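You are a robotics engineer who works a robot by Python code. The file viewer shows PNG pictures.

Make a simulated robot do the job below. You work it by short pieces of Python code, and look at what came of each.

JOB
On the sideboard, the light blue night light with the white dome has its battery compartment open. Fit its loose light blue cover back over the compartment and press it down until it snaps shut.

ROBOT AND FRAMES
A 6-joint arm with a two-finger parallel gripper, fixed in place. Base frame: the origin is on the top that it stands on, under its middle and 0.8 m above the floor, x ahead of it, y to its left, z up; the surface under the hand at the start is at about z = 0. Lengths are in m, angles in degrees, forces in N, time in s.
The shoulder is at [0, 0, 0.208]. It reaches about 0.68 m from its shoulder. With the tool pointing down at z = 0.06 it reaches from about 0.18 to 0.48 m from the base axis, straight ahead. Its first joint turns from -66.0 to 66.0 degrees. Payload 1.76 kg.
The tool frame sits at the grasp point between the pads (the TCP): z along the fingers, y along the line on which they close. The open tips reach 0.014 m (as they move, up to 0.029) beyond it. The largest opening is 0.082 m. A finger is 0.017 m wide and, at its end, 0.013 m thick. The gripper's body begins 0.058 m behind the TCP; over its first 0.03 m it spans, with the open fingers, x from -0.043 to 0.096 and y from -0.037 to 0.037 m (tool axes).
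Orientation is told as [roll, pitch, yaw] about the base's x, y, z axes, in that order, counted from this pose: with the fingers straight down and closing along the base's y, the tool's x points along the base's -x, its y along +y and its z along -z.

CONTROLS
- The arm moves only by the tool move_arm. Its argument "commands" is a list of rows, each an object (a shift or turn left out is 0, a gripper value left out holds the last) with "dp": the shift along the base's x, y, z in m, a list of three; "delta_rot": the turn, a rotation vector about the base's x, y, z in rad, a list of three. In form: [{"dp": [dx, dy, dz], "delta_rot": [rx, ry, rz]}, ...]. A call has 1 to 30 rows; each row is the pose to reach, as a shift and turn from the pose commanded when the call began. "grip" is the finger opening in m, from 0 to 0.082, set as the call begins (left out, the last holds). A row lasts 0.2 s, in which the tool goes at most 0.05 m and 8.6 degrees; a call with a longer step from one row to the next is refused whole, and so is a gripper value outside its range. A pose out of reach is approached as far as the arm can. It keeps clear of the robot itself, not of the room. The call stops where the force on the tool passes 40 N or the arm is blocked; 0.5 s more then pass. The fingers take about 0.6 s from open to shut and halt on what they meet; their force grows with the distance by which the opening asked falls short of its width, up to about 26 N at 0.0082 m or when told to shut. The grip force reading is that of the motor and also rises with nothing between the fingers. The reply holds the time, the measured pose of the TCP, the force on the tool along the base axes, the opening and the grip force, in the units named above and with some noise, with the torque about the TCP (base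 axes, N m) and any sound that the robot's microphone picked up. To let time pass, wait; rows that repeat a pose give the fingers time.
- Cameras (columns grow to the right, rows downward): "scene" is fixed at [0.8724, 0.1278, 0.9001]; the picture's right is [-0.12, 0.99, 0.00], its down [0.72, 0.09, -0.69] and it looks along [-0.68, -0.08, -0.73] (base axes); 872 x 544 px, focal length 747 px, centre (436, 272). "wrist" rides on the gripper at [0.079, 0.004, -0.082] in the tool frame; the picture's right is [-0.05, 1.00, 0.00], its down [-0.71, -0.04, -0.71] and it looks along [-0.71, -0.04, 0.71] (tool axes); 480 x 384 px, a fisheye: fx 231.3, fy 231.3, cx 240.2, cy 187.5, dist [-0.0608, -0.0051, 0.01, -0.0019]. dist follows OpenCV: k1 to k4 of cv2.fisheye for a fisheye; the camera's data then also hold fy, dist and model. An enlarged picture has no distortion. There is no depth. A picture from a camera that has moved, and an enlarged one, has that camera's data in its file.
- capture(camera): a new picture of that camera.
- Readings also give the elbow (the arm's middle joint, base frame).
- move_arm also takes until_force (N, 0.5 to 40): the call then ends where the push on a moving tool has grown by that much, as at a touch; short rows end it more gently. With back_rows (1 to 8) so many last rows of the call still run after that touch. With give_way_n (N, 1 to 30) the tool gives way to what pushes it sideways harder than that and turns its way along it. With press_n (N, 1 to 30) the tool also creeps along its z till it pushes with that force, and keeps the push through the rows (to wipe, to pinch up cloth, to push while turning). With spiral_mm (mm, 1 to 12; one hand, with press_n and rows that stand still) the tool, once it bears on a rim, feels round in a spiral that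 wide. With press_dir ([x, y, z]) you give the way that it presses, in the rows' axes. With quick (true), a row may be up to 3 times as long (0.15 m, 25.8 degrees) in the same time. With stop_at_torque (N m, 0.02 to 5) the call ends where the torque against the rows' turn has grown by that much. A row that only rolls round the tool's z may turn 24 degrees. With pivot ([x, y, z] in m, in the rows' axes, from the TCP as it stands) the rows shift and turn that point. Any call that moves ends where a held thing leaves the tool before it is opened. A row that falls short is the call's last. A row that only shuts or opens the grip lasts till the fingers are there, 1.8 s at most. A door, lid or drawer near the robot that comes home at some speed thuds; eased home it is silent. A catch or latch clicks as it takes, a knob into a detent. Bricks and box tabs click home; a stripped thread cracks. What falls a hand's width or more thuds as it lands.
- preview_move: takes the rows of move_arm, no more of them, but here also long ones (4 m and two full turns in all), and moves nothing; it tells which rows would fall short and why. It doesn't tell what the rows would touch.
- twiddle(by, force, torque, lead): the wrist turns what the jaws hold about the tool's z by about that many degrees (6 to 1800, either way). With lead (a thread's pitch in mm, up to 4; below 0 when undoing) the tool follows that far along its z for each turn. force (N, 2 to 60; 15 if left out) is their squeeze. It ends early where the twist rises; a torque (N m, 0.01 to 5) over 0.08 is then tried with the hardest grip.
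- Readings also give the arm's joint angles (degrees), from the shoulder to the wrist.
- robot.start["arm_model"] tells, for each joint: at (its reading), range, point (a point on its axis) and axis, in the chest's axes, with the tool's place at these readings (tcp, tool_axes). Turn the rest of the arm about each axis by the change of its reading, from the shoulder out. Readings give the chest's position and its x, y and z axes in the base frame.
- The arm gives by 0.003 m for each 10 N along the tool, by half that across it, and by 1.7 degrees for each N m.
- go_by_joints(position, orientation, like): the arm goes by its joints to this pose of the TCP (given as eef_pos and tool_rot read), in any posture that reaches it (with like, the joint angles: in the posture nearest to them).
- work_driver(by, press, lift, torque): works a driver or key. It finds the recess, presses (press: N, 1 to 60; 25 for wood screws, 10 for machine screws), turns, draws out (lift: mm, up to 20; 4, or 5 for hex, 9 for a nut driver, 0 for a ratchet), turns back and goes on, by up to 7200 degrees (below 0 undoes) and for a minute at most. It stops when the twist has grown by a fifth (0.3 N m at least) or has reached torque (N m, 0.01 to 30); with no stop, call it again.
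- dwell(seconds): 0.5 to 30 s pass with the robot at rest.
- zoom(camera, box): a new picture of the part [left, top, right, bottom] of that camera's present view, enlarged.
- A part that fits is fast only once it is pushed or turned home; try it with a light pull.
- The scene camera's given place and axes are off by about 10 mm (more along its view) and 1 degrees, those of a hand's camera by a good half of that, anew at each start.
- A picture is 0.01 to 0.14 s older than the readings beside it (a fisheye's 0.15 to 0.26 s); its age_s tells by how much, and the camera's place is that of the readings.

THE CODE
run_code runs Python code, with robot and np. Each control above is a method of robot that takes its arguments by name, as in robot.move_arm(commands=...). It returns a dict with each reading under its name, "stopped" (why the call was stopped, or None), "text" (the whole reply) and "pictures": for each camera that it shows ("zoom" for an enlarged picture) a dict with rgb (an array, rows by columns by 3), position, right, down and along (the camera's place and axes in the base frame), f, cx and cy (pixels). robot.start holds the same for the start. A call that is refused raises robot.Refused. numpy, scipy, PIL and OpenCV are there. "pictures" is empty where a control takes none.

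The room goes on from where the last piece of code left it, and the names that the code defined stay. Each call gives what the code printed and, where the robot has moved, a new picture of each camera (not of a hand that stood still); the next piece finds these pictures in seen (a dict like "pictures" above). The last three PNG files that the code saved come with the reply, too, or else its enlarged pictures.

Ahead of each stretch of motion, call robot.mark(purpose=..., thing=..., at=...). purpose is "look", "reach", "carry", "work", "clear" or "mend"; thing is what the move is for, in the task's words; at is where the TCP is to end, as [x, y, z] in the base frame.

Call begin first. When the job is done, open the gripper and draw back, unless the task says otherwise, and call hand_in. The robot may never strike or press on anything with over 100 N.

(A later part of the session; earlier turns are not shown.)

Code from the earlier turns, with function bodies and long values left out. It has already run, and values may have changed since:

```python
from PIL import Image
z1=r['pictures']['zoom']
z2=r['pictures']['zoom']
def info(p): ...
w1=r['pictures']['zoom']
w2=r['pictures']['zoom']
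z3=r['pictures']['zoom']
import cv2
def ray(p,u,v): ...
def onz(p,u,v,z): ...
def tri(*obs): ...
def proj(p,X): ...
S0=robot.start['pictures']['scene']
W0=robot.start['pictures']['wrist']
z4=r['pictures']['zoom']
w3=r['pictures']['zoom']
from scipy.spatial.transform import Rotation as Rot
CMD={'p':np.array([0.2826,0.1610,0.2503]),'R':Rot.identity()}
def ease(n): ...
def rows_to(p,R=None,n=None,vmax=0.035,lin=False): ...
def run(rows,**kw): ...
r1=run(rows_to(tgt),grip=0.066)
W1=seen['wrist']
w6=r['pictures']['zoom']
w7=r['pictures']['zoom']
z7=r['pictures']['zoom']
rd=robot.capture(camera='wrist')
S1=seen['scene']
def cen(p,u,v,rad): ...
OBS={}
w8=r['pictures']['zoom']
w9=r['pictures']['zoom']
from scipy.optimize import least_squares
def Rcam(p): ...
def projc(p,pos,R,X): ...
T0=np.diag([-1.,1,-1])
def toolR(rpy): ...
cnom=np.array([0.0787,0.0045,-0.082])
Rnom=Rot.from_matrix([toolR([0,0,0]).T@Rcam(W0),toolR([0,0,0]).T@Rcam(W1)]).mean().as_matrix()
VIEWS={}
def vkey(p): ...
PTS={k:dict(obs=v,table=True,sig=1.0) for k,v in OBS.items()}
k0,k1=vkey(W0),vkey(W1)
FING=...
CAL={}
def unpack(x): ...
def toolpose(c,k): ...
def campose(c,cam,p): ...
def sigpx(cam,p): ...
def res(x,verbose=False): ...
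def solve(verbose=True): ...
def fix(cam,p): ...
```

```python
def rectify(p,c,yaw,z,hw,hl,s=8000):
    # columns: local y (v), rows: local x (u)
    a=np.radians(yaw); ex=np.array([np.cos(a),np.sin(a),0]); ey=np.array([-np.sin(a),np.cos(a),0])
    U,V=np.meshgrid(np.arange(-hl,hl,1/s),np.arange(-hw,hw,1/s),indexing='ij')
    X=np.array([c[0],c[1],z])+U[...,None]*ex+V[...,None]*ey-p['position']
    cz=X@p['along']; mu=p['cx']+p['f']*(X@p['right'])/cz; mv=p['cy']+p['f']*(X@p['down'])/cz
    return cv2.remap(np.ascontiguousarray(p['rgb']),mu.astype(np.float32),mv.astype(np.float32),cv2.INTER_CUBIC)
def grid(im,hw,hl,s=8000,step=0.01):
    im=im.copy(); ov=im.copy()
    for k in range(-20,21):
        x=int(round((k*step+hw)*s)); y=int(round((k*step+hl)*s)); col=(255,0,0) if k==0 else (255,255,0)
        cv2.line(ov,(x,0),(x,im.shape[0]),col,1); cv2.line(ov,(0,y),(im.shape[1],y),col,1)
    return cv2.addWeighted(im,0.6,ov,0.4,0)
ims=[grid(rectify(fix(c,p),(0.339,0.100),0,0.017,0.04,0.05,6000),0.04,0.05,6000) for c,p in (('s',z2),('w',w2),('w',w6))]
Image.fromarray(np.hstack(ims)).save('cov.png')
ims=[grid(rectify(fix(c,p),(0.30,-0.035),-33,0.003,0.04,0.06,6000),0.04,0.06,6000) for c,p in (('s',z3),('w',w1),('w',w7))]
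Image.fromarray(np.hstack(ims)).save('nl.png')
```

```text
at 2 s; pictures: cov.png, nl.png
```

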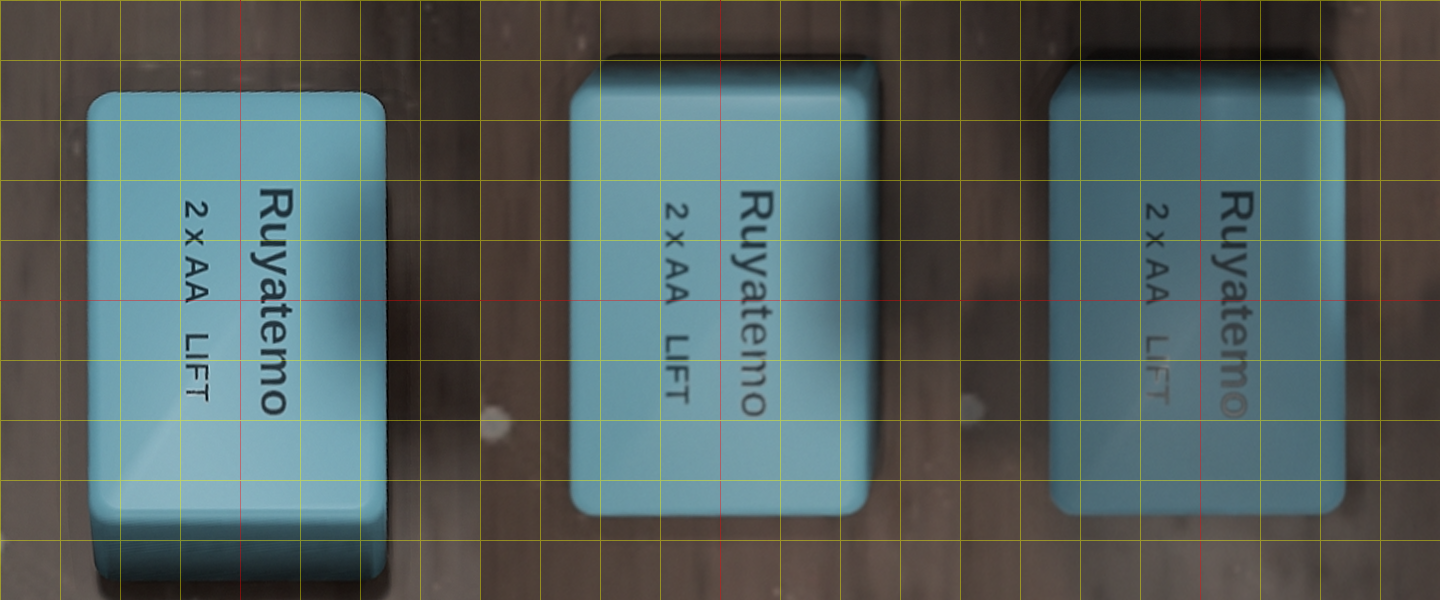

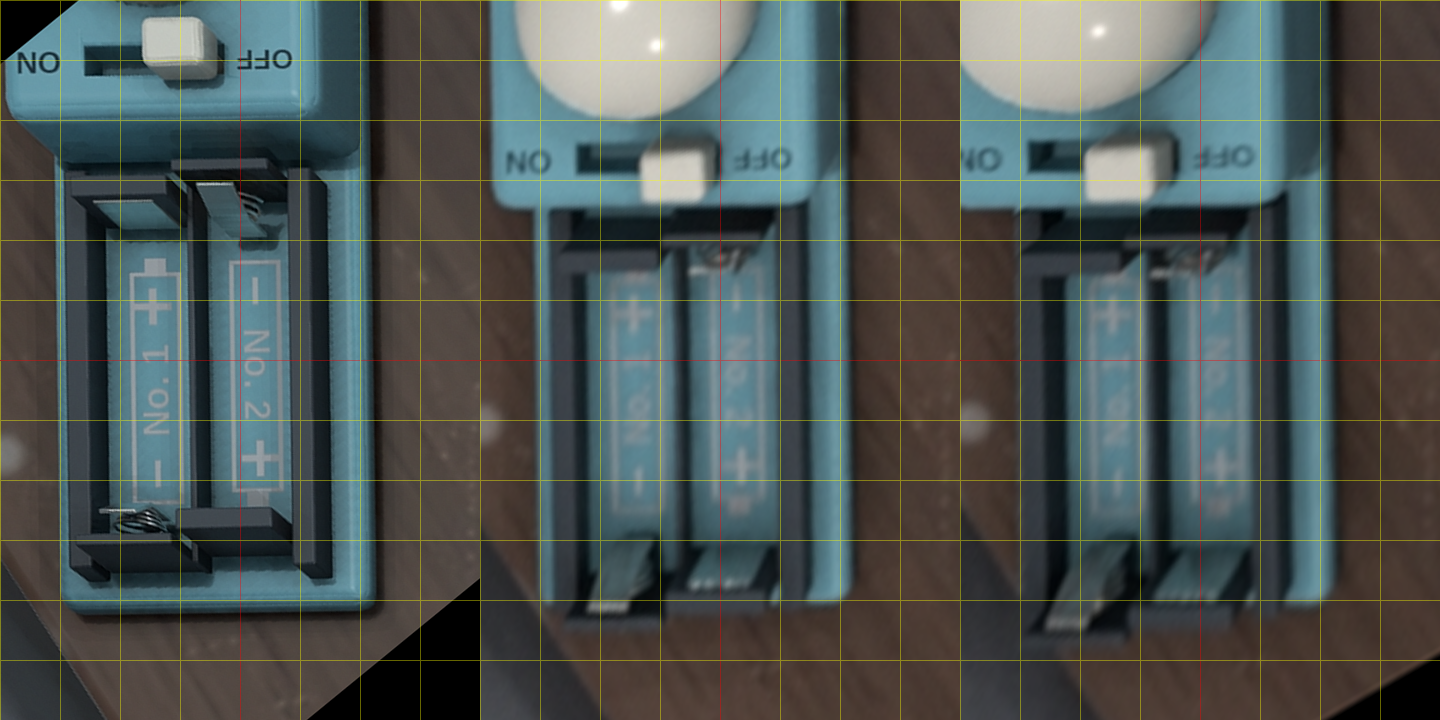

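```python
from scipy.ndimage import gaussian_filter
def projN(p,X):
    X=X-p['position']; c=np.stack([X@p['right'],X@p['down'],X@p['along']],-1)
    if p.get('model')=='fisheye':
        rr=np.hypot(c[...,0],c[...,1]); th=np.arctan2(rr,c[...,2]); k=p['dist']
        td=th*(1+k[0]*th**2+k[1]*th**4+k[2]*th**6+k[3]*th**8)
        return p['cx']+p['f']*td*c[...,0]/rr,p['cy']+p['fy']*td*c[...,1]/rr
    return p['cx']+p['f']*c[...,0]/c[...,2],p['cy']+p['f']*c[...,1]/c[...,2]
def wallimg(p,y,xr=(0.15,0.65),zr=(0.0,0.32),s=1000):
    Z,X=np.meshgrid(np.arange(zr[1],zr[0],-1/s),np.arange(xr[0],xr[1],1/s),indexing='ij')
    u,v=projN(p,np.stack([X,np.full_like(X,y),Z],-1))
    return cv2.remap(p['rgb'].astype(np.float32).mean(2),u.astype(np.float32),v.astype(np.float32),cv2.INTER_LINEAR)
fS0,fS1,fW0,fW1=fix('s',S0),fix('s',S1),fix('w',W0),fix('w',W1)
def hp(a): 
    a=np.log(a+5); return gaussian_filter(a,3)-gaussian_filter(a,18)
ims=[np.clip(128+hp(wallimg(p,-0.11))*6000,0,255).astype(np.uint8) for p in (fS0,fS1,fW0,fW1)]
Image.fromarray(np.vstack([np.hstack(ims[:2]),np.hstack(ims[2:])])).save('wall.png')
r=robot.zoom(camera='scene',box=[430,60,560,190]); z8=r['pictures']['zoom']
Image.fromarray(z8['rgb']).save('corner.png')
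print('edge',onz(fS0,314,540,-0.0019),onz(fS0,372,290,-0.0019))
for n,a in {'plus1':[('s',z3,406,211),('w',w1,262,331),('w',w7,291,369)],'plus2':[('s',z3,384,356),('w',w1,290,390),('w',w7,327,424)]}.items():
    print(n,tri(*[(fix(c,p),u,v) for c,p,u,v in a]))
```

```text
edge [ 0.4791 -0.085  -0.0019] [ 0.0449 -0.0879 -0.0019]
plus1 (array([ 0.285 , -0.0422,  0.0035]), [0.0001, 0.0004, 0.0004])
plus2 (array([ 0.3168, -0.0408,  0.0049]), [0.0003, 0.0003, 0.0001])
at 2 s; pictures: wall.png, corner.png
```

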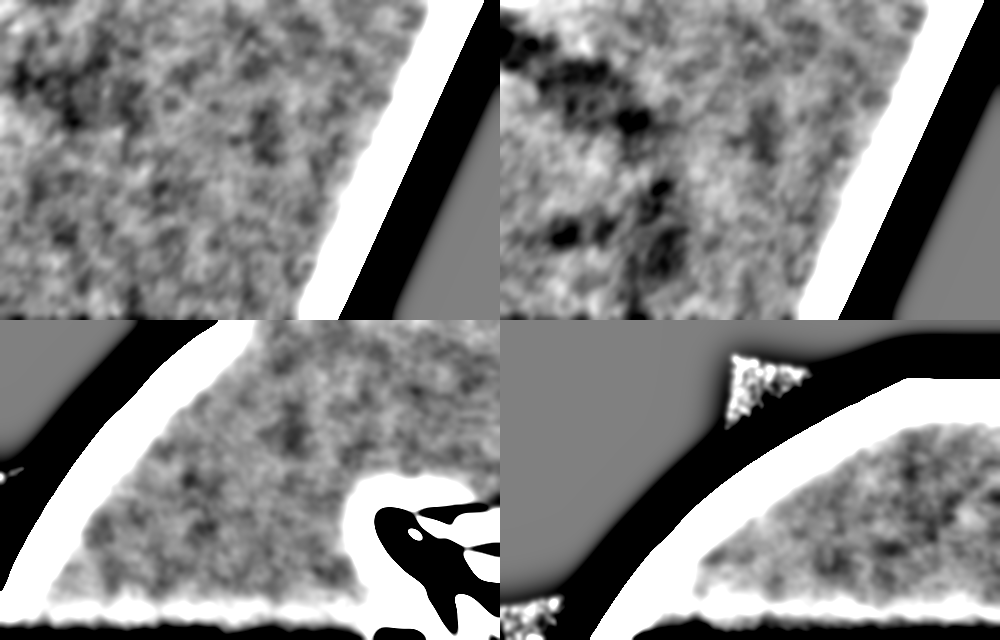

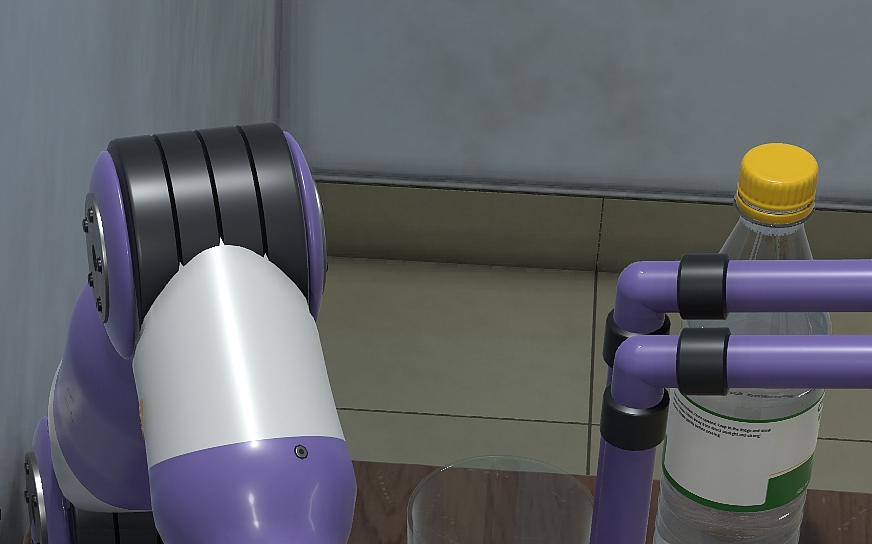

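```python
tgt=[0.3392,0.1000,0.032]
robot.mark(purpose='reach',thing='light blue cover',at=tgt)
r2=run(rows_to(tgt,n=6))
r3=run([{'dp':[0,0,0]}],grip=0.040)
```

```text
time: 3.7
eef_pos: [0.3395, 0.0998, 0.0317]
tool_rot: [0.0, 0.0, 0.1]
contact_force: [0.4, 0.3, 0.0]
torque: [-0.02, 0.01, 0.01]
gripper_width: 0.0655
gripper_force: 0.1
joint angles: [-16.5, 36.2, 0.0, 97.0, 0.0, 46.9, 16.5]
elbow: [0.1512, 0.0457, 0.3813]
joints allow a turn about the tool's z of: [150.0, -180.0]
chest position: [-0.0008, -0.0002, 0.2073]
chest axes: [[1.0, 0.0, 0.0], [0.0, 1.0, 0.0], [0.0, 0.0, 1.0]]
CMD [0.3392 0.1    0.032 ] [0. 0. 0.]
time: 4.5
eef_pos: [0.3395, 0.0998, 0.032]
tool_rot: [0.0, 0.0, 0.1]
contact_force: [1.1, -0.5, 0.8]
mean force: [0.11, 0.18, 0.22]
torque: [-0.05, 0.0, -0.01]
gripper_width: 0.0499
gripper_force: 24.7
joint angles: [-16.5, 36.1, 0.0, 97.0, 0.0, 46.9, 16.5]
elbow: [0.1497, 0.0424, 0.3788]
joints allow a turn about the tool's z of: [150.0, -180.0]
chest position: [-0.0008, -0.0002, 0.2073]
chest axes: [[1.0, 0.0, 0.0], [0.0, 1.0, 0.0], [0.0, 0.0, 1.0]]
CMD [0.3392 0.1    0.032 ] [0. 0. 0.]
at 4 s; pictures: scene, wrist
```

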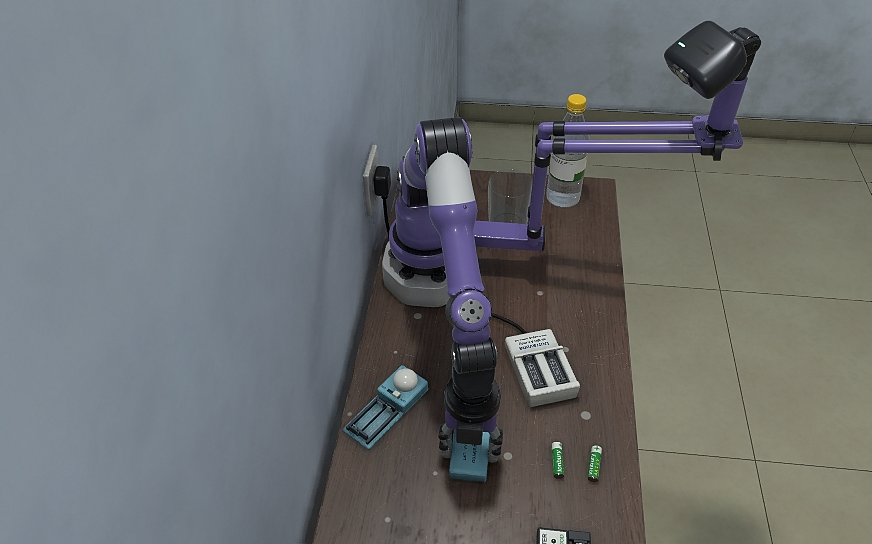

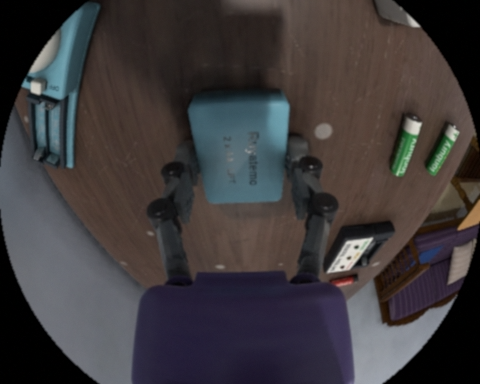

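```python
W2=seen['wrist']; S2=seen['scene']; print(info(W2))
r=robot.zoom(camera='wrist',box=[165,75,345,225]); w11=r['pictures']['zoom']; print(info(w11))
r=robot.zoom(camera='scene',box=[410,400,550,490]); z9=r['pictures']['zoom']; print(info(z9))
r=robot.zoom(camera='wrist',box=[22,90,85,175]); w12=r['pictures']['zoom']; print(info(w12))
```

```text
{'position': array([0.2617, 0.1038, 0.1142]), 'right': array([ 0.0534,  0.9986, -0.001 ]), 'down': array([ 0.7057, -0.0371,  0.7075]), 'along': array([ 0.7065, -0.0385, -0.7067]), 'f': 231.3, 'cx': 240.2, 'cy': 187.5, 'fy': 231.3, 'dist': array([-0.0608, -0.0051,  0.01  , -0.0019]), 'model': 'fisheye', 'age_s': 0.174}
{'position': array([0.2617, 0.1038, 0.1142]), 'right': array([ 0.0534,  0.9986, -0.001 ]), 'down': array([ 0.7057, -0.0371,  0.7075]), 'along': array([ 0.7065, -0.0385, -0.7067]), 'f': 513.4, 'cx': 194.4, 'cy': 347.2, 'age_s': 0.174}
{'position': array([0.8724, 0.1278, 0.9001]), 'right': array([-0.1195,  0.9928,  0.    ]), 'down': array([ 0.7208,  0.0868, -0.6877]), 'along': array([-0.6827, -0.0822, -0.726 ]), 'f': 4517.1, 'cx': 170.0, 'cy': -773.7, 'age_s': 0.022}
{'position': array([0.2617, 0.1038, 0.1142]), 'right': array([ 0.0534,  0.9986, -0.001 ]), 'down': array([ 0.7057, -0.0371,  0.7075]), 'along': array([ 0.7065, -0.0385, -0.7067]), 'f': 477.4, 'cx': 875.6, 'cy': 451.4, 'age_s': 0.174}
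at 4 s; pictures: 026_zoom.png, 027_zoom.png, 028_zoom.png
```

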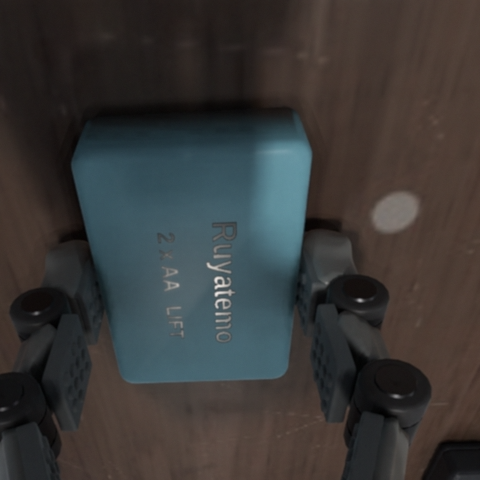

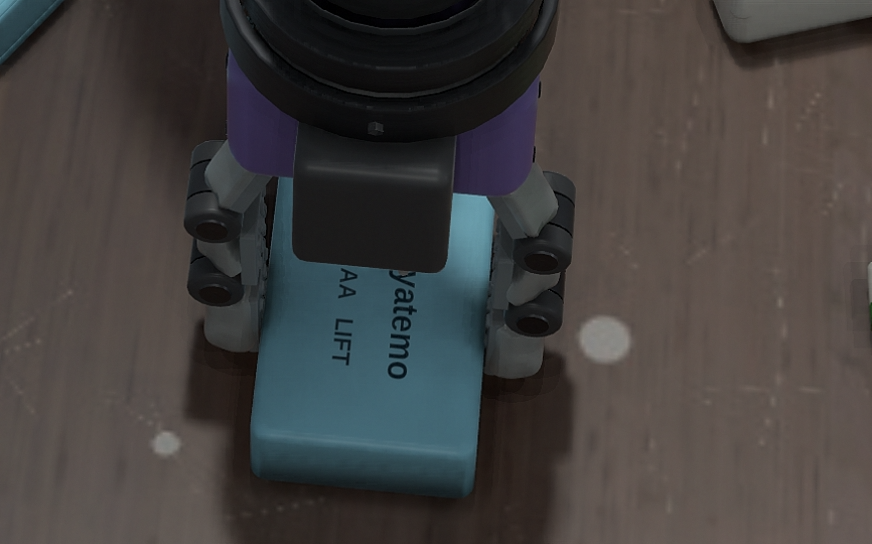

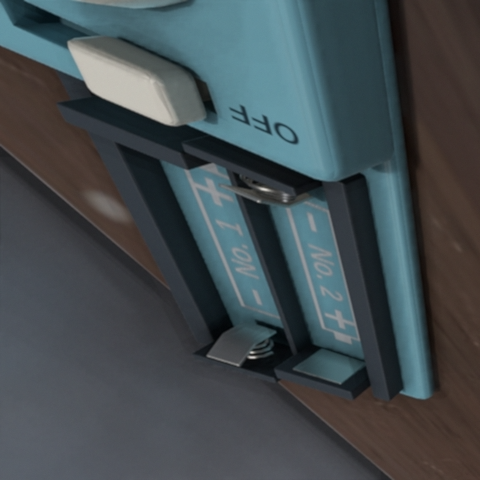

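```python
k2=vkey(W2)
VIEWS[k2]=(np.array([0.3396,0.0997,0.0319]),toolR([0,0,0]))
PTS['A']['obs'].append(('w',w11,*cen(w11,395,211,32)))
PTS['F']['obs'].append(('w',W2,*cen(W2,220,266,6)))
PTS['plus1']=dict(obs=[('s',z3,406,211),('w',w1,262,331),('w',w7,291,369),('w',w12,211,190)],table=False,sig=1.5)
PTS['plus2']=dict(obs=[('s',z3,384,356),('w',w1,290,390),('w',w7,327,424),('w',w12,339,320)],table=False,sig=1.5)
PTS['minus1']=dict(obs=[('s',z3,305,314),('w',w12,256,298)],table=False,sig=1.5)
PTS['minus2']=dict(obs=[('s',z3,483,250),('w',w12,313,221)],table=False,sig=1.5)
PTS['O']=dict(obs=[('s',z3,642,126),('w',w12,286,133)],table=False,sig=1.5)
PTS['Rg']=dict(obs=[('w',w11,224,232)],table=False,sig=1.5); del PTS['Rg']
PTS['og']=dict(obs=[('s',z9,397,372),('w',w11,223,337)],table=False,sig=1.5)
PTS['Lg']=dict(obs=[('s',z9,335,320),('w',w11,167,308)],table=False,sig=2)
solve()
c0=(CAL['X']['plus1']+CAL['X']['plus2']+CAL['X']['minus1']+CAL['X']['minus2'])/4; print(c0)
d=(CAL['X']['minus1']-CAL['X']['plus1'])+(CAL['X']['plus2']-CAL['X']['minus2']); print(np.degrees(np.arctan2(d[1],d[0])))
ims=[grid(rectify(fix(c,p),c0,-32,c0[2],0.035,0.05,7000),0.035,0.05,7000) for c,p in (('s',z3),('w',w12))]
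Image.fromarray(np.hstack(ims)).save('nl.png')
ims=[grid(rectify(fix(c,p),toolpose(CAL,k2)[0],0,CAL['X']['R'][2],0.035,0.05,7000),0.035,0.05,7000) for c,p in (('s',z9),('w',w11))]
Image.fromarray(np.hstack(ims)).save('cov.png')
```

```text
A s [ 0.2 -0.2]; A w [-0.5 -0.1]; A w [-0.1  0.1]; A w [0.1 0. ]; B s [-0.8 -0.2]; B w [-0.6  0. ]; B w [ 0.5 -0. ]; C s [-0.1 -0. ]; C w [0.1 0.1]; C w [-0. -0.]; D s [ 0.1 -0. ]; D w [-0.1  0.1]; E s [-0.   0.1]; E w [0. 0.]; E w [ 0.  -0.1]; F w [ 0.1 -0. ]; F w [ 0. -0.]; F w [-0.1  0. ]; G s [-0.3 -0.3]; G w [ 0.2 -0. ]; sw s [2.3 2. ]; sw w [-0.4 -0.4]; sw w [-0.2  0.2]; R s [ 0.6 -0.1]; R w [ 0.7 -1. ]; R w [-0.3  0.3]; o s [-0.9 -0.2]; o w [0.5 0.1]; o w [ 0.1 -0. ]; 2 s [0.4 0.1]; 2 w [-0.2  0.2]; 2 w [-0.  -0.1]; plus1 s [ 0.4 -2.2]; plus1 w [-0.8  0.8]; plus1 w [0.1 0.2]; plus1 w [ 0.2 -0.3]; plus2 s [-1.8 -0.5]; plus2 w [ 0.6 -0.3]; plus2 w [-0.1 -0.6]; plus2 w [0.1 0.5]; minus1 s [-0.4 -0.7]; minus1 w [0. 0.]; minus2 s [1.4 2.3]; minus2 w [-0.1 -0. ]; O s [0.9 1.5]; O w [-0.1 -0. ]; og s [-0.5 -0. ]; og w [ 0.1 -0. ]; Lg s [1.7 0.3]; Lg w [-0.3  0. ]; fing w [4.1 0.9]; fing w [ 0.9 -1.8]; fing w [0.1 1.6]; fing w [1.  0.5]; fing s [-0.9  0.8]; fing s [-0.2 -0.5]; fing s [-1.3  0. ]; fing s [ 1.6 -1.5]; fing w [-0.9  0.3]; fing w [ 0.  -0.3]; fing w [-0.5 -1.3]; fing w [-0.1  0.6]; 
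cost 14.667608422434137
sp [ 0.0046 -0.0004  0.0112] +- [0.0033 0.0038 0.0039]
sr [-0.0141  0.0149 -0.0031] +- [0.003  0.0033 0.0041]
wp [ 0.0023 -0.0011 -0.0026] +- [0.0006 0.0005 0.0011]
wr [ 0.0037 -0.0045 -0.0019] +- [0.0026 0.0029 0.0036]
tz -0.0024206143036917074 +- 0.0011489252068806151
a 0.00844077954847465 +- 0.000168314963908386
ext [0.0136 0.0217 0.024  0.029 ] +- [0.0009 0.001  0.004  0.002 ]
dw 0.0006771262570137302 +- 0.00044762057723690316
view [ 0.0001 -0.0003 -0.0002 -0.0008 -0.0005 -0.0002]
view [-0.0002 -0.      0.      0.      0.0006  0.0002]
view [ 0.0001  0.0003  0.0004  0.0003 -0.0003 -0.    ]
A [ 0.3318  0.1519 -0.0024] +- [0.0006 0.0005 0.0011]
B [ 0.3689  0.0554 -0.0024] +- [0.0007 0.0006 0.0012]
C [ 0.2882 -0.0786 -0.0024] +- [0.0009 0.001  0.0012]
D [ 0.169  -0.03   -0.0024] +- [0.0009 0.0011 0.0012]
E [ 0.2539  0.2596 -0.0024] +- [0.0009 0.0009 0.0012]
F [ 0.5153  0.0654 -0.0024] +- [0.0014 0.0009 0.0012]
G [ 0.0922 -0.0067 -0.0024] +- [0.0011 0.0012 0.0012]
sw [ 0.2647 -0.0116  0.0254] +- [0.0007 0.0009 0.0013]
R [0.3227 0.1061 0.0165] +- [0.0006 0.0005 0.0013]
o [0.3565 0.1053 0.0164] +- [0.0006 0.0005 0.0012]
2 [0.3241 0.0925 0.0166] +- [0.0006 0.0005 0.0013]
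plus1 [ 0.2849 -0.0427  0.0038] +- [0.0008 0.0009 0.0012]
plus2 [ 0.3165 -0.0415  0.004 ] +- [0.0008 0.0009 0.0012]
minus1 [ 0.3093 -0.0572  0.004 ] +- [0.0008 0.001  0.0012]
minus2 [ 0.2924 -0.0269  0.0034] +- [0.0008 0.0009 0.0013]
O [0.2733 0.0005 0.02  ] +- [0.0007 0.0009 0.0012]
og [0.3565 0.106  0.0166] +- [0.0007 0.0005 0.0012]
Lg [0.3452 0.0916 0.0168] +- [0.0007 0.0005 0.0012]
[ 0.3008 -0.0421  0.0038]
-30.99708757301593
at 4 s; pictures: nl.png, cov.png
```

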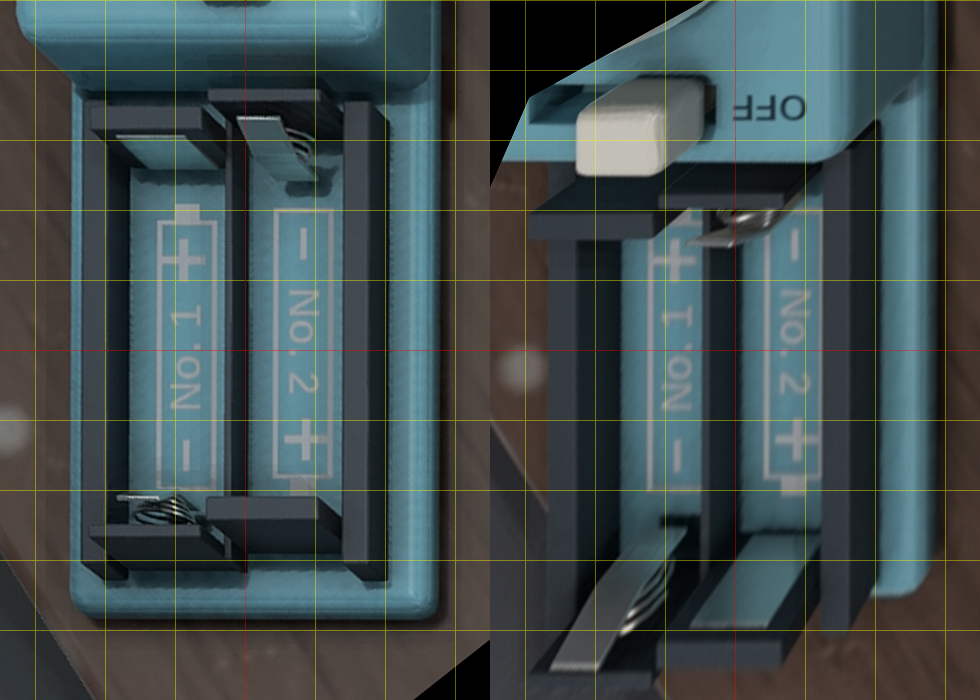

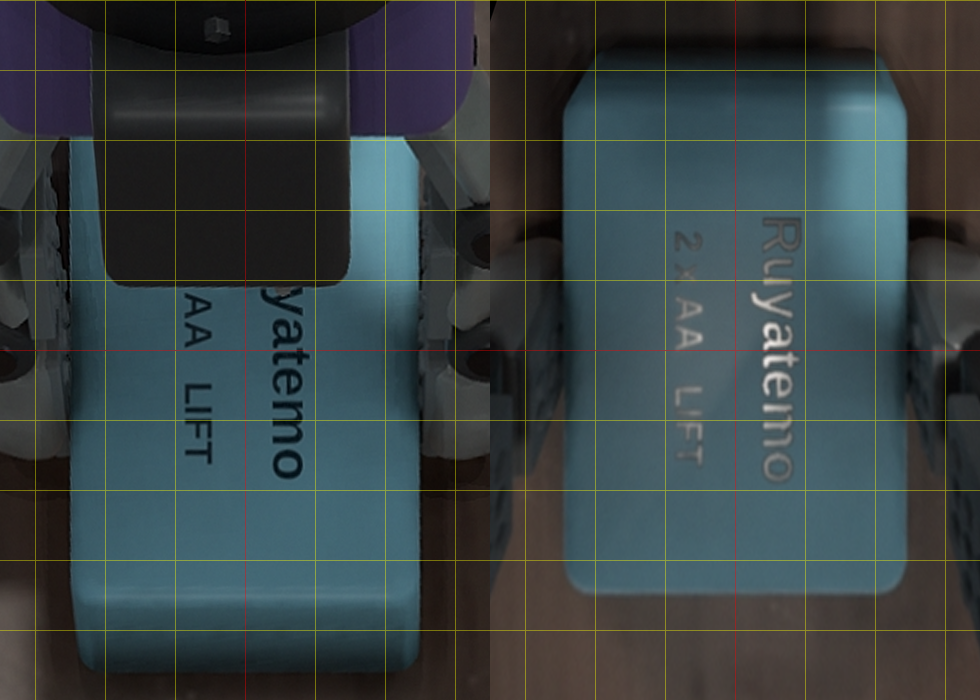

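```python
tgt=np.array([0.3005,-0.0418,0.064])
robot.mark(purpose='carry',thing='light blue cover',at=tgt.tolist())
n=12; t=np.arange(1,n+1)/n
sm=lambda a:0.5-0.5*np.cos(np.pi*np.clip(a,0,1))
h=sm((t-0.12)/0.88)
z=0.032+(0.082-0.032)*sm(t/0.42)+(tgt[2]-0.082)*sm((t-0.6)/0.4)
rows=[{'dp':[(tgt[0]-CMD['p'][0])*a,(tgt[1]-CMD['p'][1])*a,b-CMD['p'][2]],'delta_rot':[0,0,np.radians(-32)*a]} for a,b in zip(h,z)]
print(robot.preview_move(commands=rows)['text'])
r4=run(rows)
```

```text
every row is in reach
time: 7.3
eef_pos: [0.3005, -0.0424, 0.0643]
tool_rot: [0.2, 0.2, -32.1]
contact_force: [0.7, 0.1, -0.6]
torque: [-0.01, 0.01, 0.0]
gripper_width: 0.0499
gripper_force: 24.6
joint angles: [8.3, 21.3, 0.0, 112.7, -0.4, 46.0, 24.0]
elbow: [0.1045, -0.0164, 0.4165]
joints allow a turn about the tool's z of: [140.0, -190.0]
chest position: [-0.0008, -0.0002, 0.2073]
chest axes: [[1.0, 0.0, 0.0], [0.0, 1.0, 0.0], [0.0, 0.0, 1.0]]
CMD [ 0.3005 -0.0418  0.064 ] [  0.   0. -32.]
at 7 s; pictures: scene, wrist
```

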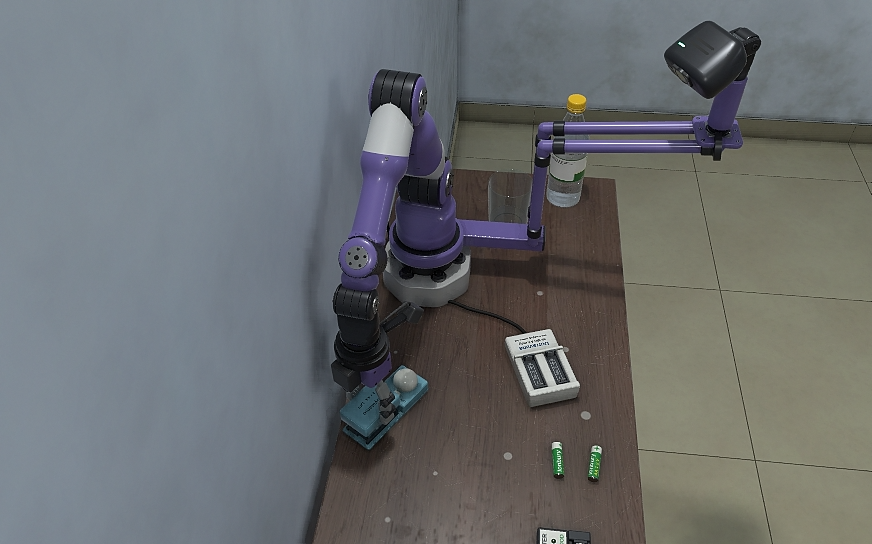

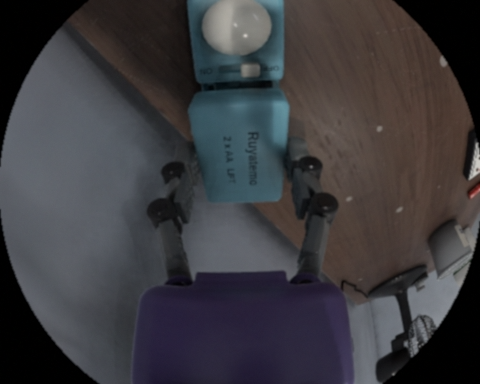

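```python
W3=seen['wrist']; S3=seen['scene']; print(info(W3))
r=robot.zoom(camera='wrist',box=[180,35,300,130]); w13=r['pictures']['zoom']; print(info(w13))
r=robot.zoom(camera='scene',box=[315,360,445,455]); z10=r['pictures']['zoom']; print(info(z10))
r=robot.zoom(camera='wrist',box=[165,75,345,225]); w14=r['pictures']['zoom']; print(info(w14))
```

```text
{'position': array([0.2368, 0.0024, 0.1457]), 'right': array([0.5752, 0.8179, 0.0031]), 'down': array([ 0.5778, -0.409 ,  0.7063]), 'along': array([ 0.579 , -0.4045, -0.7079]), 'f': 231.3, 'cx': 240.2, 'cy': 187.5, 'fy': 231.3, 'dist': array([-0.0608, -0.0051,  0.01  , -0.0019]), 'model': 'fisheye', 'age_s': 0.171}
{'position': array([0.2368, 0.0024, 0.1457]), 'right': array([0.5752, 0.8179, 0.0031]), 'down': array([ 0.5778, -0.409 ,  0.7063]), 'along': array([ 0.579 , -0.4045, -0.7079]), 'f': 728.4, 'cx': 240.7, 'cy': 637.6, 'age_s': 0.171}
{'position': array([0.8724, 0.1278, 0.9001]), 'right': array([-0.1195,  0.9928,  0.    ]), 'down': array([ 0.7208,  0.0868, -0.6877]), 'along': array([-0.6827, -0.0822, -0.726 ]), 'f': 4279.4, 'cx': 756.7, 'cy': -503.9, 'age_s': 0.02}
{'position': array([0.2368, 0.0024, 0.1457]), 'right': array([0.5752, 0.8179, 0.0031]), 'down': array([ 0.5778, -0.409 ,  0.7063]), 'along': array([ 0.579 , -0.4045, -0.7079]), 'f': 513.4, 'cx': 194.4, 'cy': 347.2, 'age_s': 0.171}
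at 7 s; pictures: 032_zoom.png, 033_zoom.png, 034_zoom.png
```

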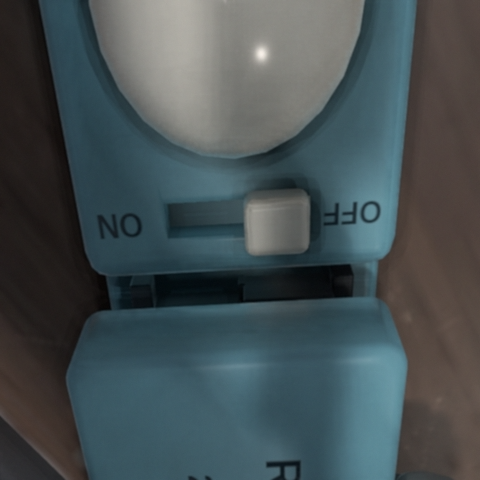

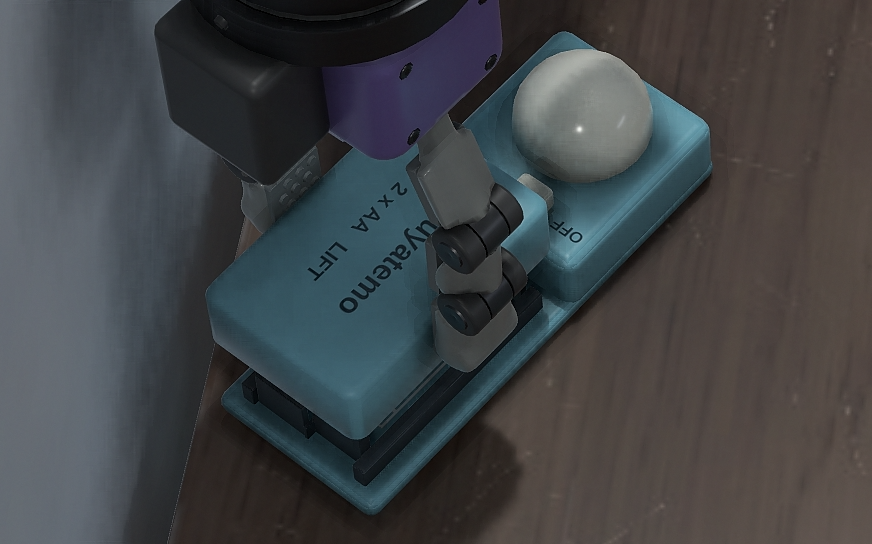

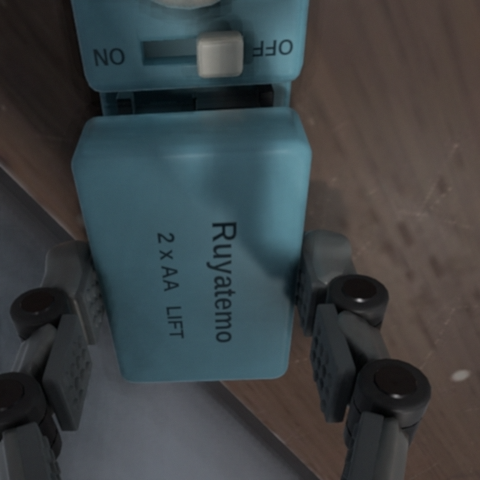

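```python
k3=vkey(W3)
VIEWS[k3]=(np.array([0.3006,-0.0422,0.0641]),toolR([0,0,-32.05]))
PTS['O']['obs'].append(('w',w13,371,211))
PTS['sw']['obs'].append(('w',w13,276,224))
PTS['O2']=dict(obs=[('s',z3,486,20),('w',w13,131,225)],table=False,sig=1.5)
PTS['B']['obs'].append(('w',W3,*cen(W3,380,129,5)))
PTS['A']['obs'].append(('w',W3,*cen(W3,443,61,6))) if False else None
PTS['F']['obs'].append(('w',W3,*cen(W3,399,209,5)))
PTS['oh']=dict(obs=[('s',z10,348,305),('w',w14,223,337)],table=False,sig=1.5)
PTS['2h']=dict(obs=[('s',z10,400,188),('w',w14,165,238)],table=False,sig=1.5)
PTS['F2']=dict(obs=[('s',S0,*cen(S0,388,520,5)),('w',W3,*cen(W3,349,199,5))],table=True,sig=1)
solve()
c0=(CAL['X']['plus1']+CAL['X']['plus2']+CAL['X']['minus1']+CAL['X']['minus2'])/4; tp,tR=toolpose(CAL,k3)
print('c0',c0,'tool',tp,Rot.from_matrix(tR@T0.T).as_euler('xyz',degrees=True))
zt=CAL['X']['oh'][2]
ims=[grid(rectify(fix(c,p),c0,-32,z,0.035,0.06,7000),0.035,0.06,7000) for c,p,z in (('s',z10,zt),('w',w14,zt),('w',w13,CAL['X']['O'][2]))]
Image.fromarray(np.hstack(ims)).save('al.png')
ims=[grid(rectify(fix(c,p),c0,-32,z,0.035,0.06,7000),0.035,0.06,7000) for c,p,z in (('s',z10,zt-0.0188),('s',z10,c0[2]),('w',w13,c0[2]))]
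Image.fromarray(np.hstack(ims)).save('al2.png')
```

```text
A s [0.3 0. ]; A w [-0.4 -0.2]; A w [-0.1  0.1]; A w [0.1 0. ]; B s [-0.7 -0.1]; B w [-0.5 -0.2]; B w [ 0.6 -0.2]; B w [-0.1  0.2]; C s [-0.1 -0.1]; C w [0.1 0.1]; C w [-0. -0.]; D s [ 0.1 -0. ]; D w [-0.1  0.1]; E s [0.  0.1]; E w [0. 0.]; E w [-0.  -0.1]; F w [0.1 0. ]; F w [0. 0.]; F w [-0.1 -0. ]; F w [ 0.  -0.1]; G s [-0.4 -0.3]; G w [ 0.2 -0. ]; sw s [0.5 2.9]; sw w [-0.8 -0.4]; sw w [-0.3  0.4]; sw w [ 0.3 -0.7]; R s [ 0.4 -0.1]; R w [ 0.6 -1. ]; R w [-0.3  0.3]; o s [-0.9 -0.2]; o w [0.5 0.1]; o w [ 0.1 -0. ]; 2 s [0.2 0.1]; 2 w [-0.3  0.2]; 2 w [ 0. -0.]; plus1 s [ 0.2 -2.2]; plus1 w [-0.8  0.8]; plus1 w [0.1 0.1]; plus1 w [ 0.2 -0.3]; plus2 s [-2.  -0.6]; plus2 w [ 0.6 -0.3]; plus2 w [-0.1 -0.6]; plus2 w [0.1 0.6]; minus1 s [-0.4 -0.8]; minus1 w [0.1 0. ]; minus2 s [1.2 2. ]; minus2 w [-0.1 -0. ]; O s [0.9 1. ]; O w [-0.  -0.1]; O w [0.  0.1]; og s [-0.6 -0. ]; og w [ 0.1 -0. ]; Lg s [1.5 0.2]; Lg w [-0.2  0. ]; O2 s [0.6 0.2]; O2 w [-0.1  0. ]; oh s [1.4 0.6]; oh w [-0.2  0.1]; 2h s [1.  0.5]; 2h w [-0.1  0.1]; F2 s [-0.1 -0.1]; F2 w [0.1 0.1]; fing w [4.3 0.8]; fing w [ 0.9 -1.9]; fing w [0.3 1.7]; fing w [1.  0.6]; fing s [-1.2  0.7]; fing s [-0.2 -0.3]; fing s [-1.6 -0.7]; fing s [ 1.6 -1.6]; fing w [-0.8  0.2]; fing w [ 0.  -0.4]; fing w [-0.5 -1.3]; fing w [-0.2  0.6]; 
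cost 17.158865790979796
sp [ 0.0044 -0.0004  0.0111] +- [0.0029 0.0034 0.0034]
sr [-0.0133  0.0147 -0.002 ] +- [0.0028 0.0032 0.0034]
wp [ 0.0025 -0.0014 -0.0027] +- [0.0005 0.0004 0.001 ]
wr [ 0.0022 -0.0054 -0.0034] +- [0.0021 0.0026 0.0029]
tz -0.002558303414655989 +- 0.0011188961132108605
a 0.00845962690568918 +- 0.00016690046904777267
ext [0.0136 0.0216 0.024  0.029 ] +- [0.0009 0.001  0.004  0.002 ]
dw 0.0007527275002804805 +- 0.00040797547963216784
view [ 0.     -0.0004 -0.0003 -0.0011 -0.0003 -0.0002]
view [-0.0001  0.     -0.0001 -0.0001  0.0007  0.0006]
view [ 0.0003  0.0004  0.0002  0.0003 -0.0003  0.0003]
view [-0.0002 -0.      0.0004  0.0003 -0.0006 -0.0005]
A [ 0.3319  0.152  -0.0026] +- [0.0006 0.0005 0.0011]
B [ 0.3691  0.0556 -0.0026] +- [0.0006 0.0005 0.0011]
C [ 0.2886 -0.0785 -0.0026] +- [0.0007 0.0007 0.0011]
D [ 0.1694 -0.03   -0.0026] +- [0.0007 0.0008 0.0011]
E [ 0.2538  0.2598 -0.0026] +- [0.0008 0.0008 0.0011]
F [ 0.5159  0.0657 -0.0026] +- [0.0012 0.0008 0.0011]
G [ 0.0925 -0.0068 -0.0026] +- [0.0008 0.001  0.0011]
sw [ 0.2651 -0.0121  0.0248] +- [0.0005 0.0005 0.0012]
R [0.3229 0.1062 0.0164] +- [0.0005 0.0004 0.0012]
o [0.3566 0.1055 0.0163] +- [0.0006 0.0005 0.0012]
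2 [0.3242 0.0926 0.0165] +- [0.0005 0.0004 0.0012]
plus1 [ 0.2852 -0.0426  0.0036] +- [0.0006 0.0007 0.0012]
plus2 [ 0.3168 -0.0414  0.0038] +- [0.0006 0.0007 0.0012]
minus1 [ 0.3096 -0.0571  0.0038] +- [0.0006 0.0008 0.0012]
minus2 [ 0.2926 -0.0268  0.0032] +- [0.0006 0.0007 0.0012]
O [0.2735 0.0006 0.0199] +- [0.0005 0.0005 0.0011]
og [0.3567 0.1061 0.0165] +- [0.0006 0.0005 0.0012]
Lg [0.3453 0.0917 0.0167] +- [0.0007 0.0005 0.0012]
O2 [ 0.2532 -0.0319  0.02  ] +- [0.0006 0.0006 0.0014]
oh [ 0.3182 -0.0464  0.0484] +- [0.0007 0.0006 0.0011]
2h [ 0.2837 -0.04    0.0485] +- [0.0006 0.0006 0.0012]
F2 [ 0.4417  0.0022 -0.0026] +- [0.0008 0.0007 0.0011]
c0 [ 0.3011 -0.042   0.0036] tool [ 0.3004 -0.0422  0.0645] [  0.0308  -0.0186 -32.0776]
at 7 s; pictures: al.png, al2.png
```

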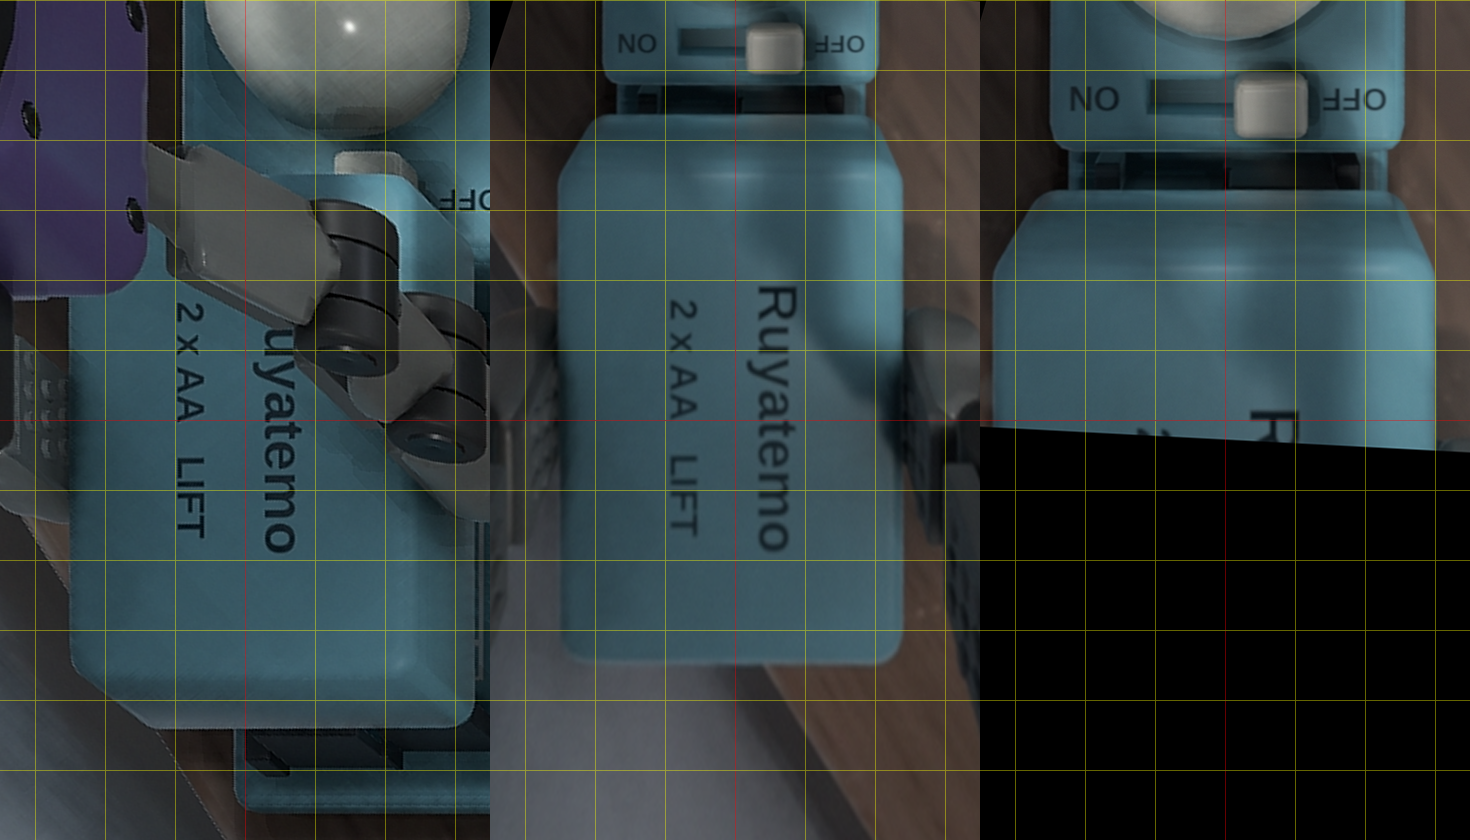

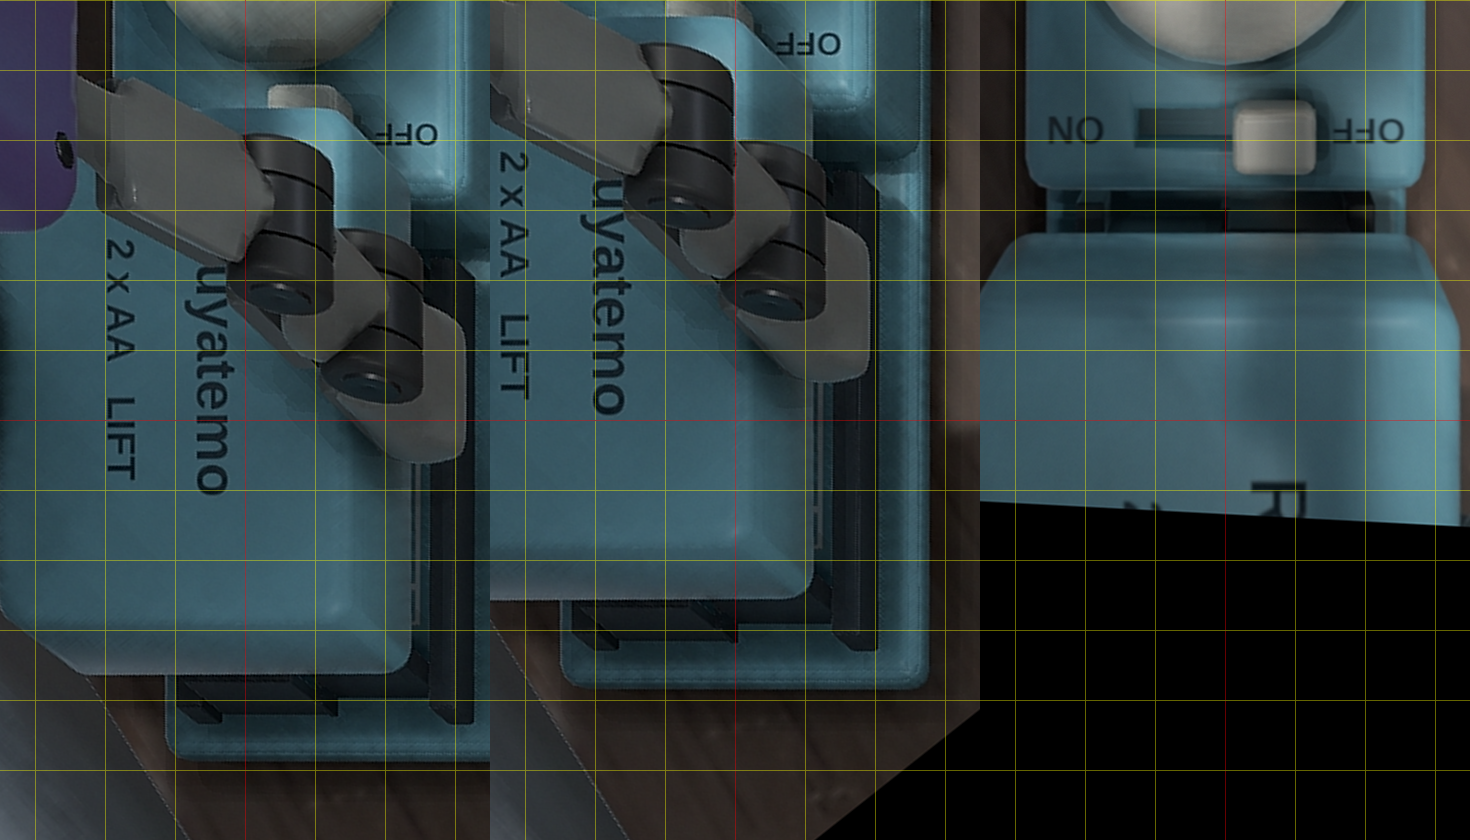

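```python
robot.mark(purpose='carry',thing='light blue cover',at=[0.3012,-0.0413,0.038])
dz=[-0.004,-0.008,-0.012,-0.015,-0.018,-0.0205,-0.0225,-0.0245,-0.026,-0.0275]
rows=[{'dp':[0.0007*min(1,(i+1)/2),0.0005*min(1,(i+1)/2),d]} for i,d in enumerate(dz)]
r5=run(rows,until_force=4)
```

```text
time: 9.3
eef_pos: [0.3023, -0.0416, 0.0435]
tool_rot: [0.2, 0.1, -32.1]
contact_force: [1.2, -0.4, 0.9]
torque: [-0.01, 0.04, 0.03]
gripper_width: 0.0499
gripper_force: 24.2
joint angles: [8.1, 24.6, 0.0, 113.2, -0.3, 42.2, 24.2]
elbow: [0.1174, -0.0179, 0.4079]
joints allow a turn about the tool's z of: [140.0, -190.0]
chest position: [-0.0008, -0.0002, 0.2073]
chest axes: [[1.0, 0.0, 0.0], [0.0, 1.0, 0.0], [0.0, 0.0, 1.0]]
stopped in row 8: the force on the tool changed by as much as was asked; the commanded pose now lies on the row's line, as far along as the tool got
CMD [ 0.3005 -0.0418  0.064 ] [  0.   0. -32.]
at 9 s; pictures: scene, wrist
```

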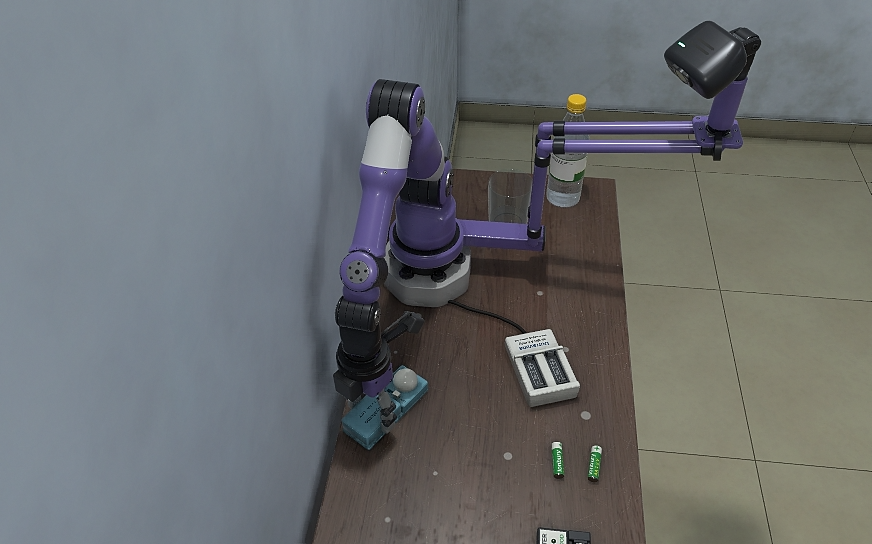

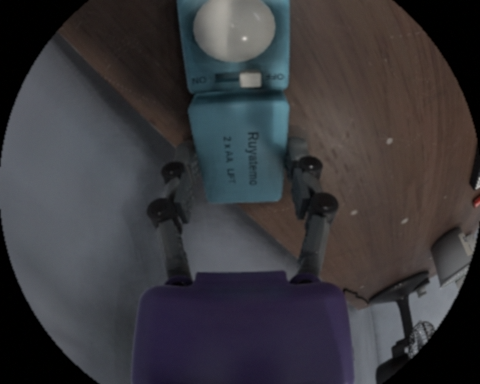

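```python
W4=seen['wrist']; S4=seen['scene']; print(info(W4))
r=robot.zoom(camera='wrist',box=[180,45,300,140]); w15=r['pictures']['zoom']
r=robot.zoom(camera='scene',box=[315,360,445,455]); z11=r['pictures']['zoom']
r=robot.zoom(camera='wrist',box=[165,75,345,225]); w16=r['pictures']['zoom']
ims=[grid(rectify(fix(c,p),c0,-32,z,0.035,0.06,7000),0.035,0.06,7000) for c,p,z in (('s',z11,0.0164+0.0115),('s',z11,0.009),('s',z11,c0[2]))]
Image.fromarray(np.hstack(ims)).save('al.png')
Image.fromarray(z11['rgb']).save('s.png')
Image.fromarray(np.hstack([w15['rgb'],w16['rgb']])).save('w.png')
```

```text
{'position': array([0.2369, 0.0023, 0.1261]), 'right': array([0.5737, 0.8191, 0.005 ]), 'down': array([ 0.578 , -0.4092,  0.7061]), 'along': array([ 0.5804, -0.4021, -0.7081]), 'f': 231.3, 'cx': 240.2, 'cy': 187.5, 'fy': 231.3, 'dist': array([-0.0608, -0.0051,  0.01  , -0.0019]), 'model': 'fisheye', 'age_s': 0.192}
at 9 s; pictures: al.png, s.png, w.png
```

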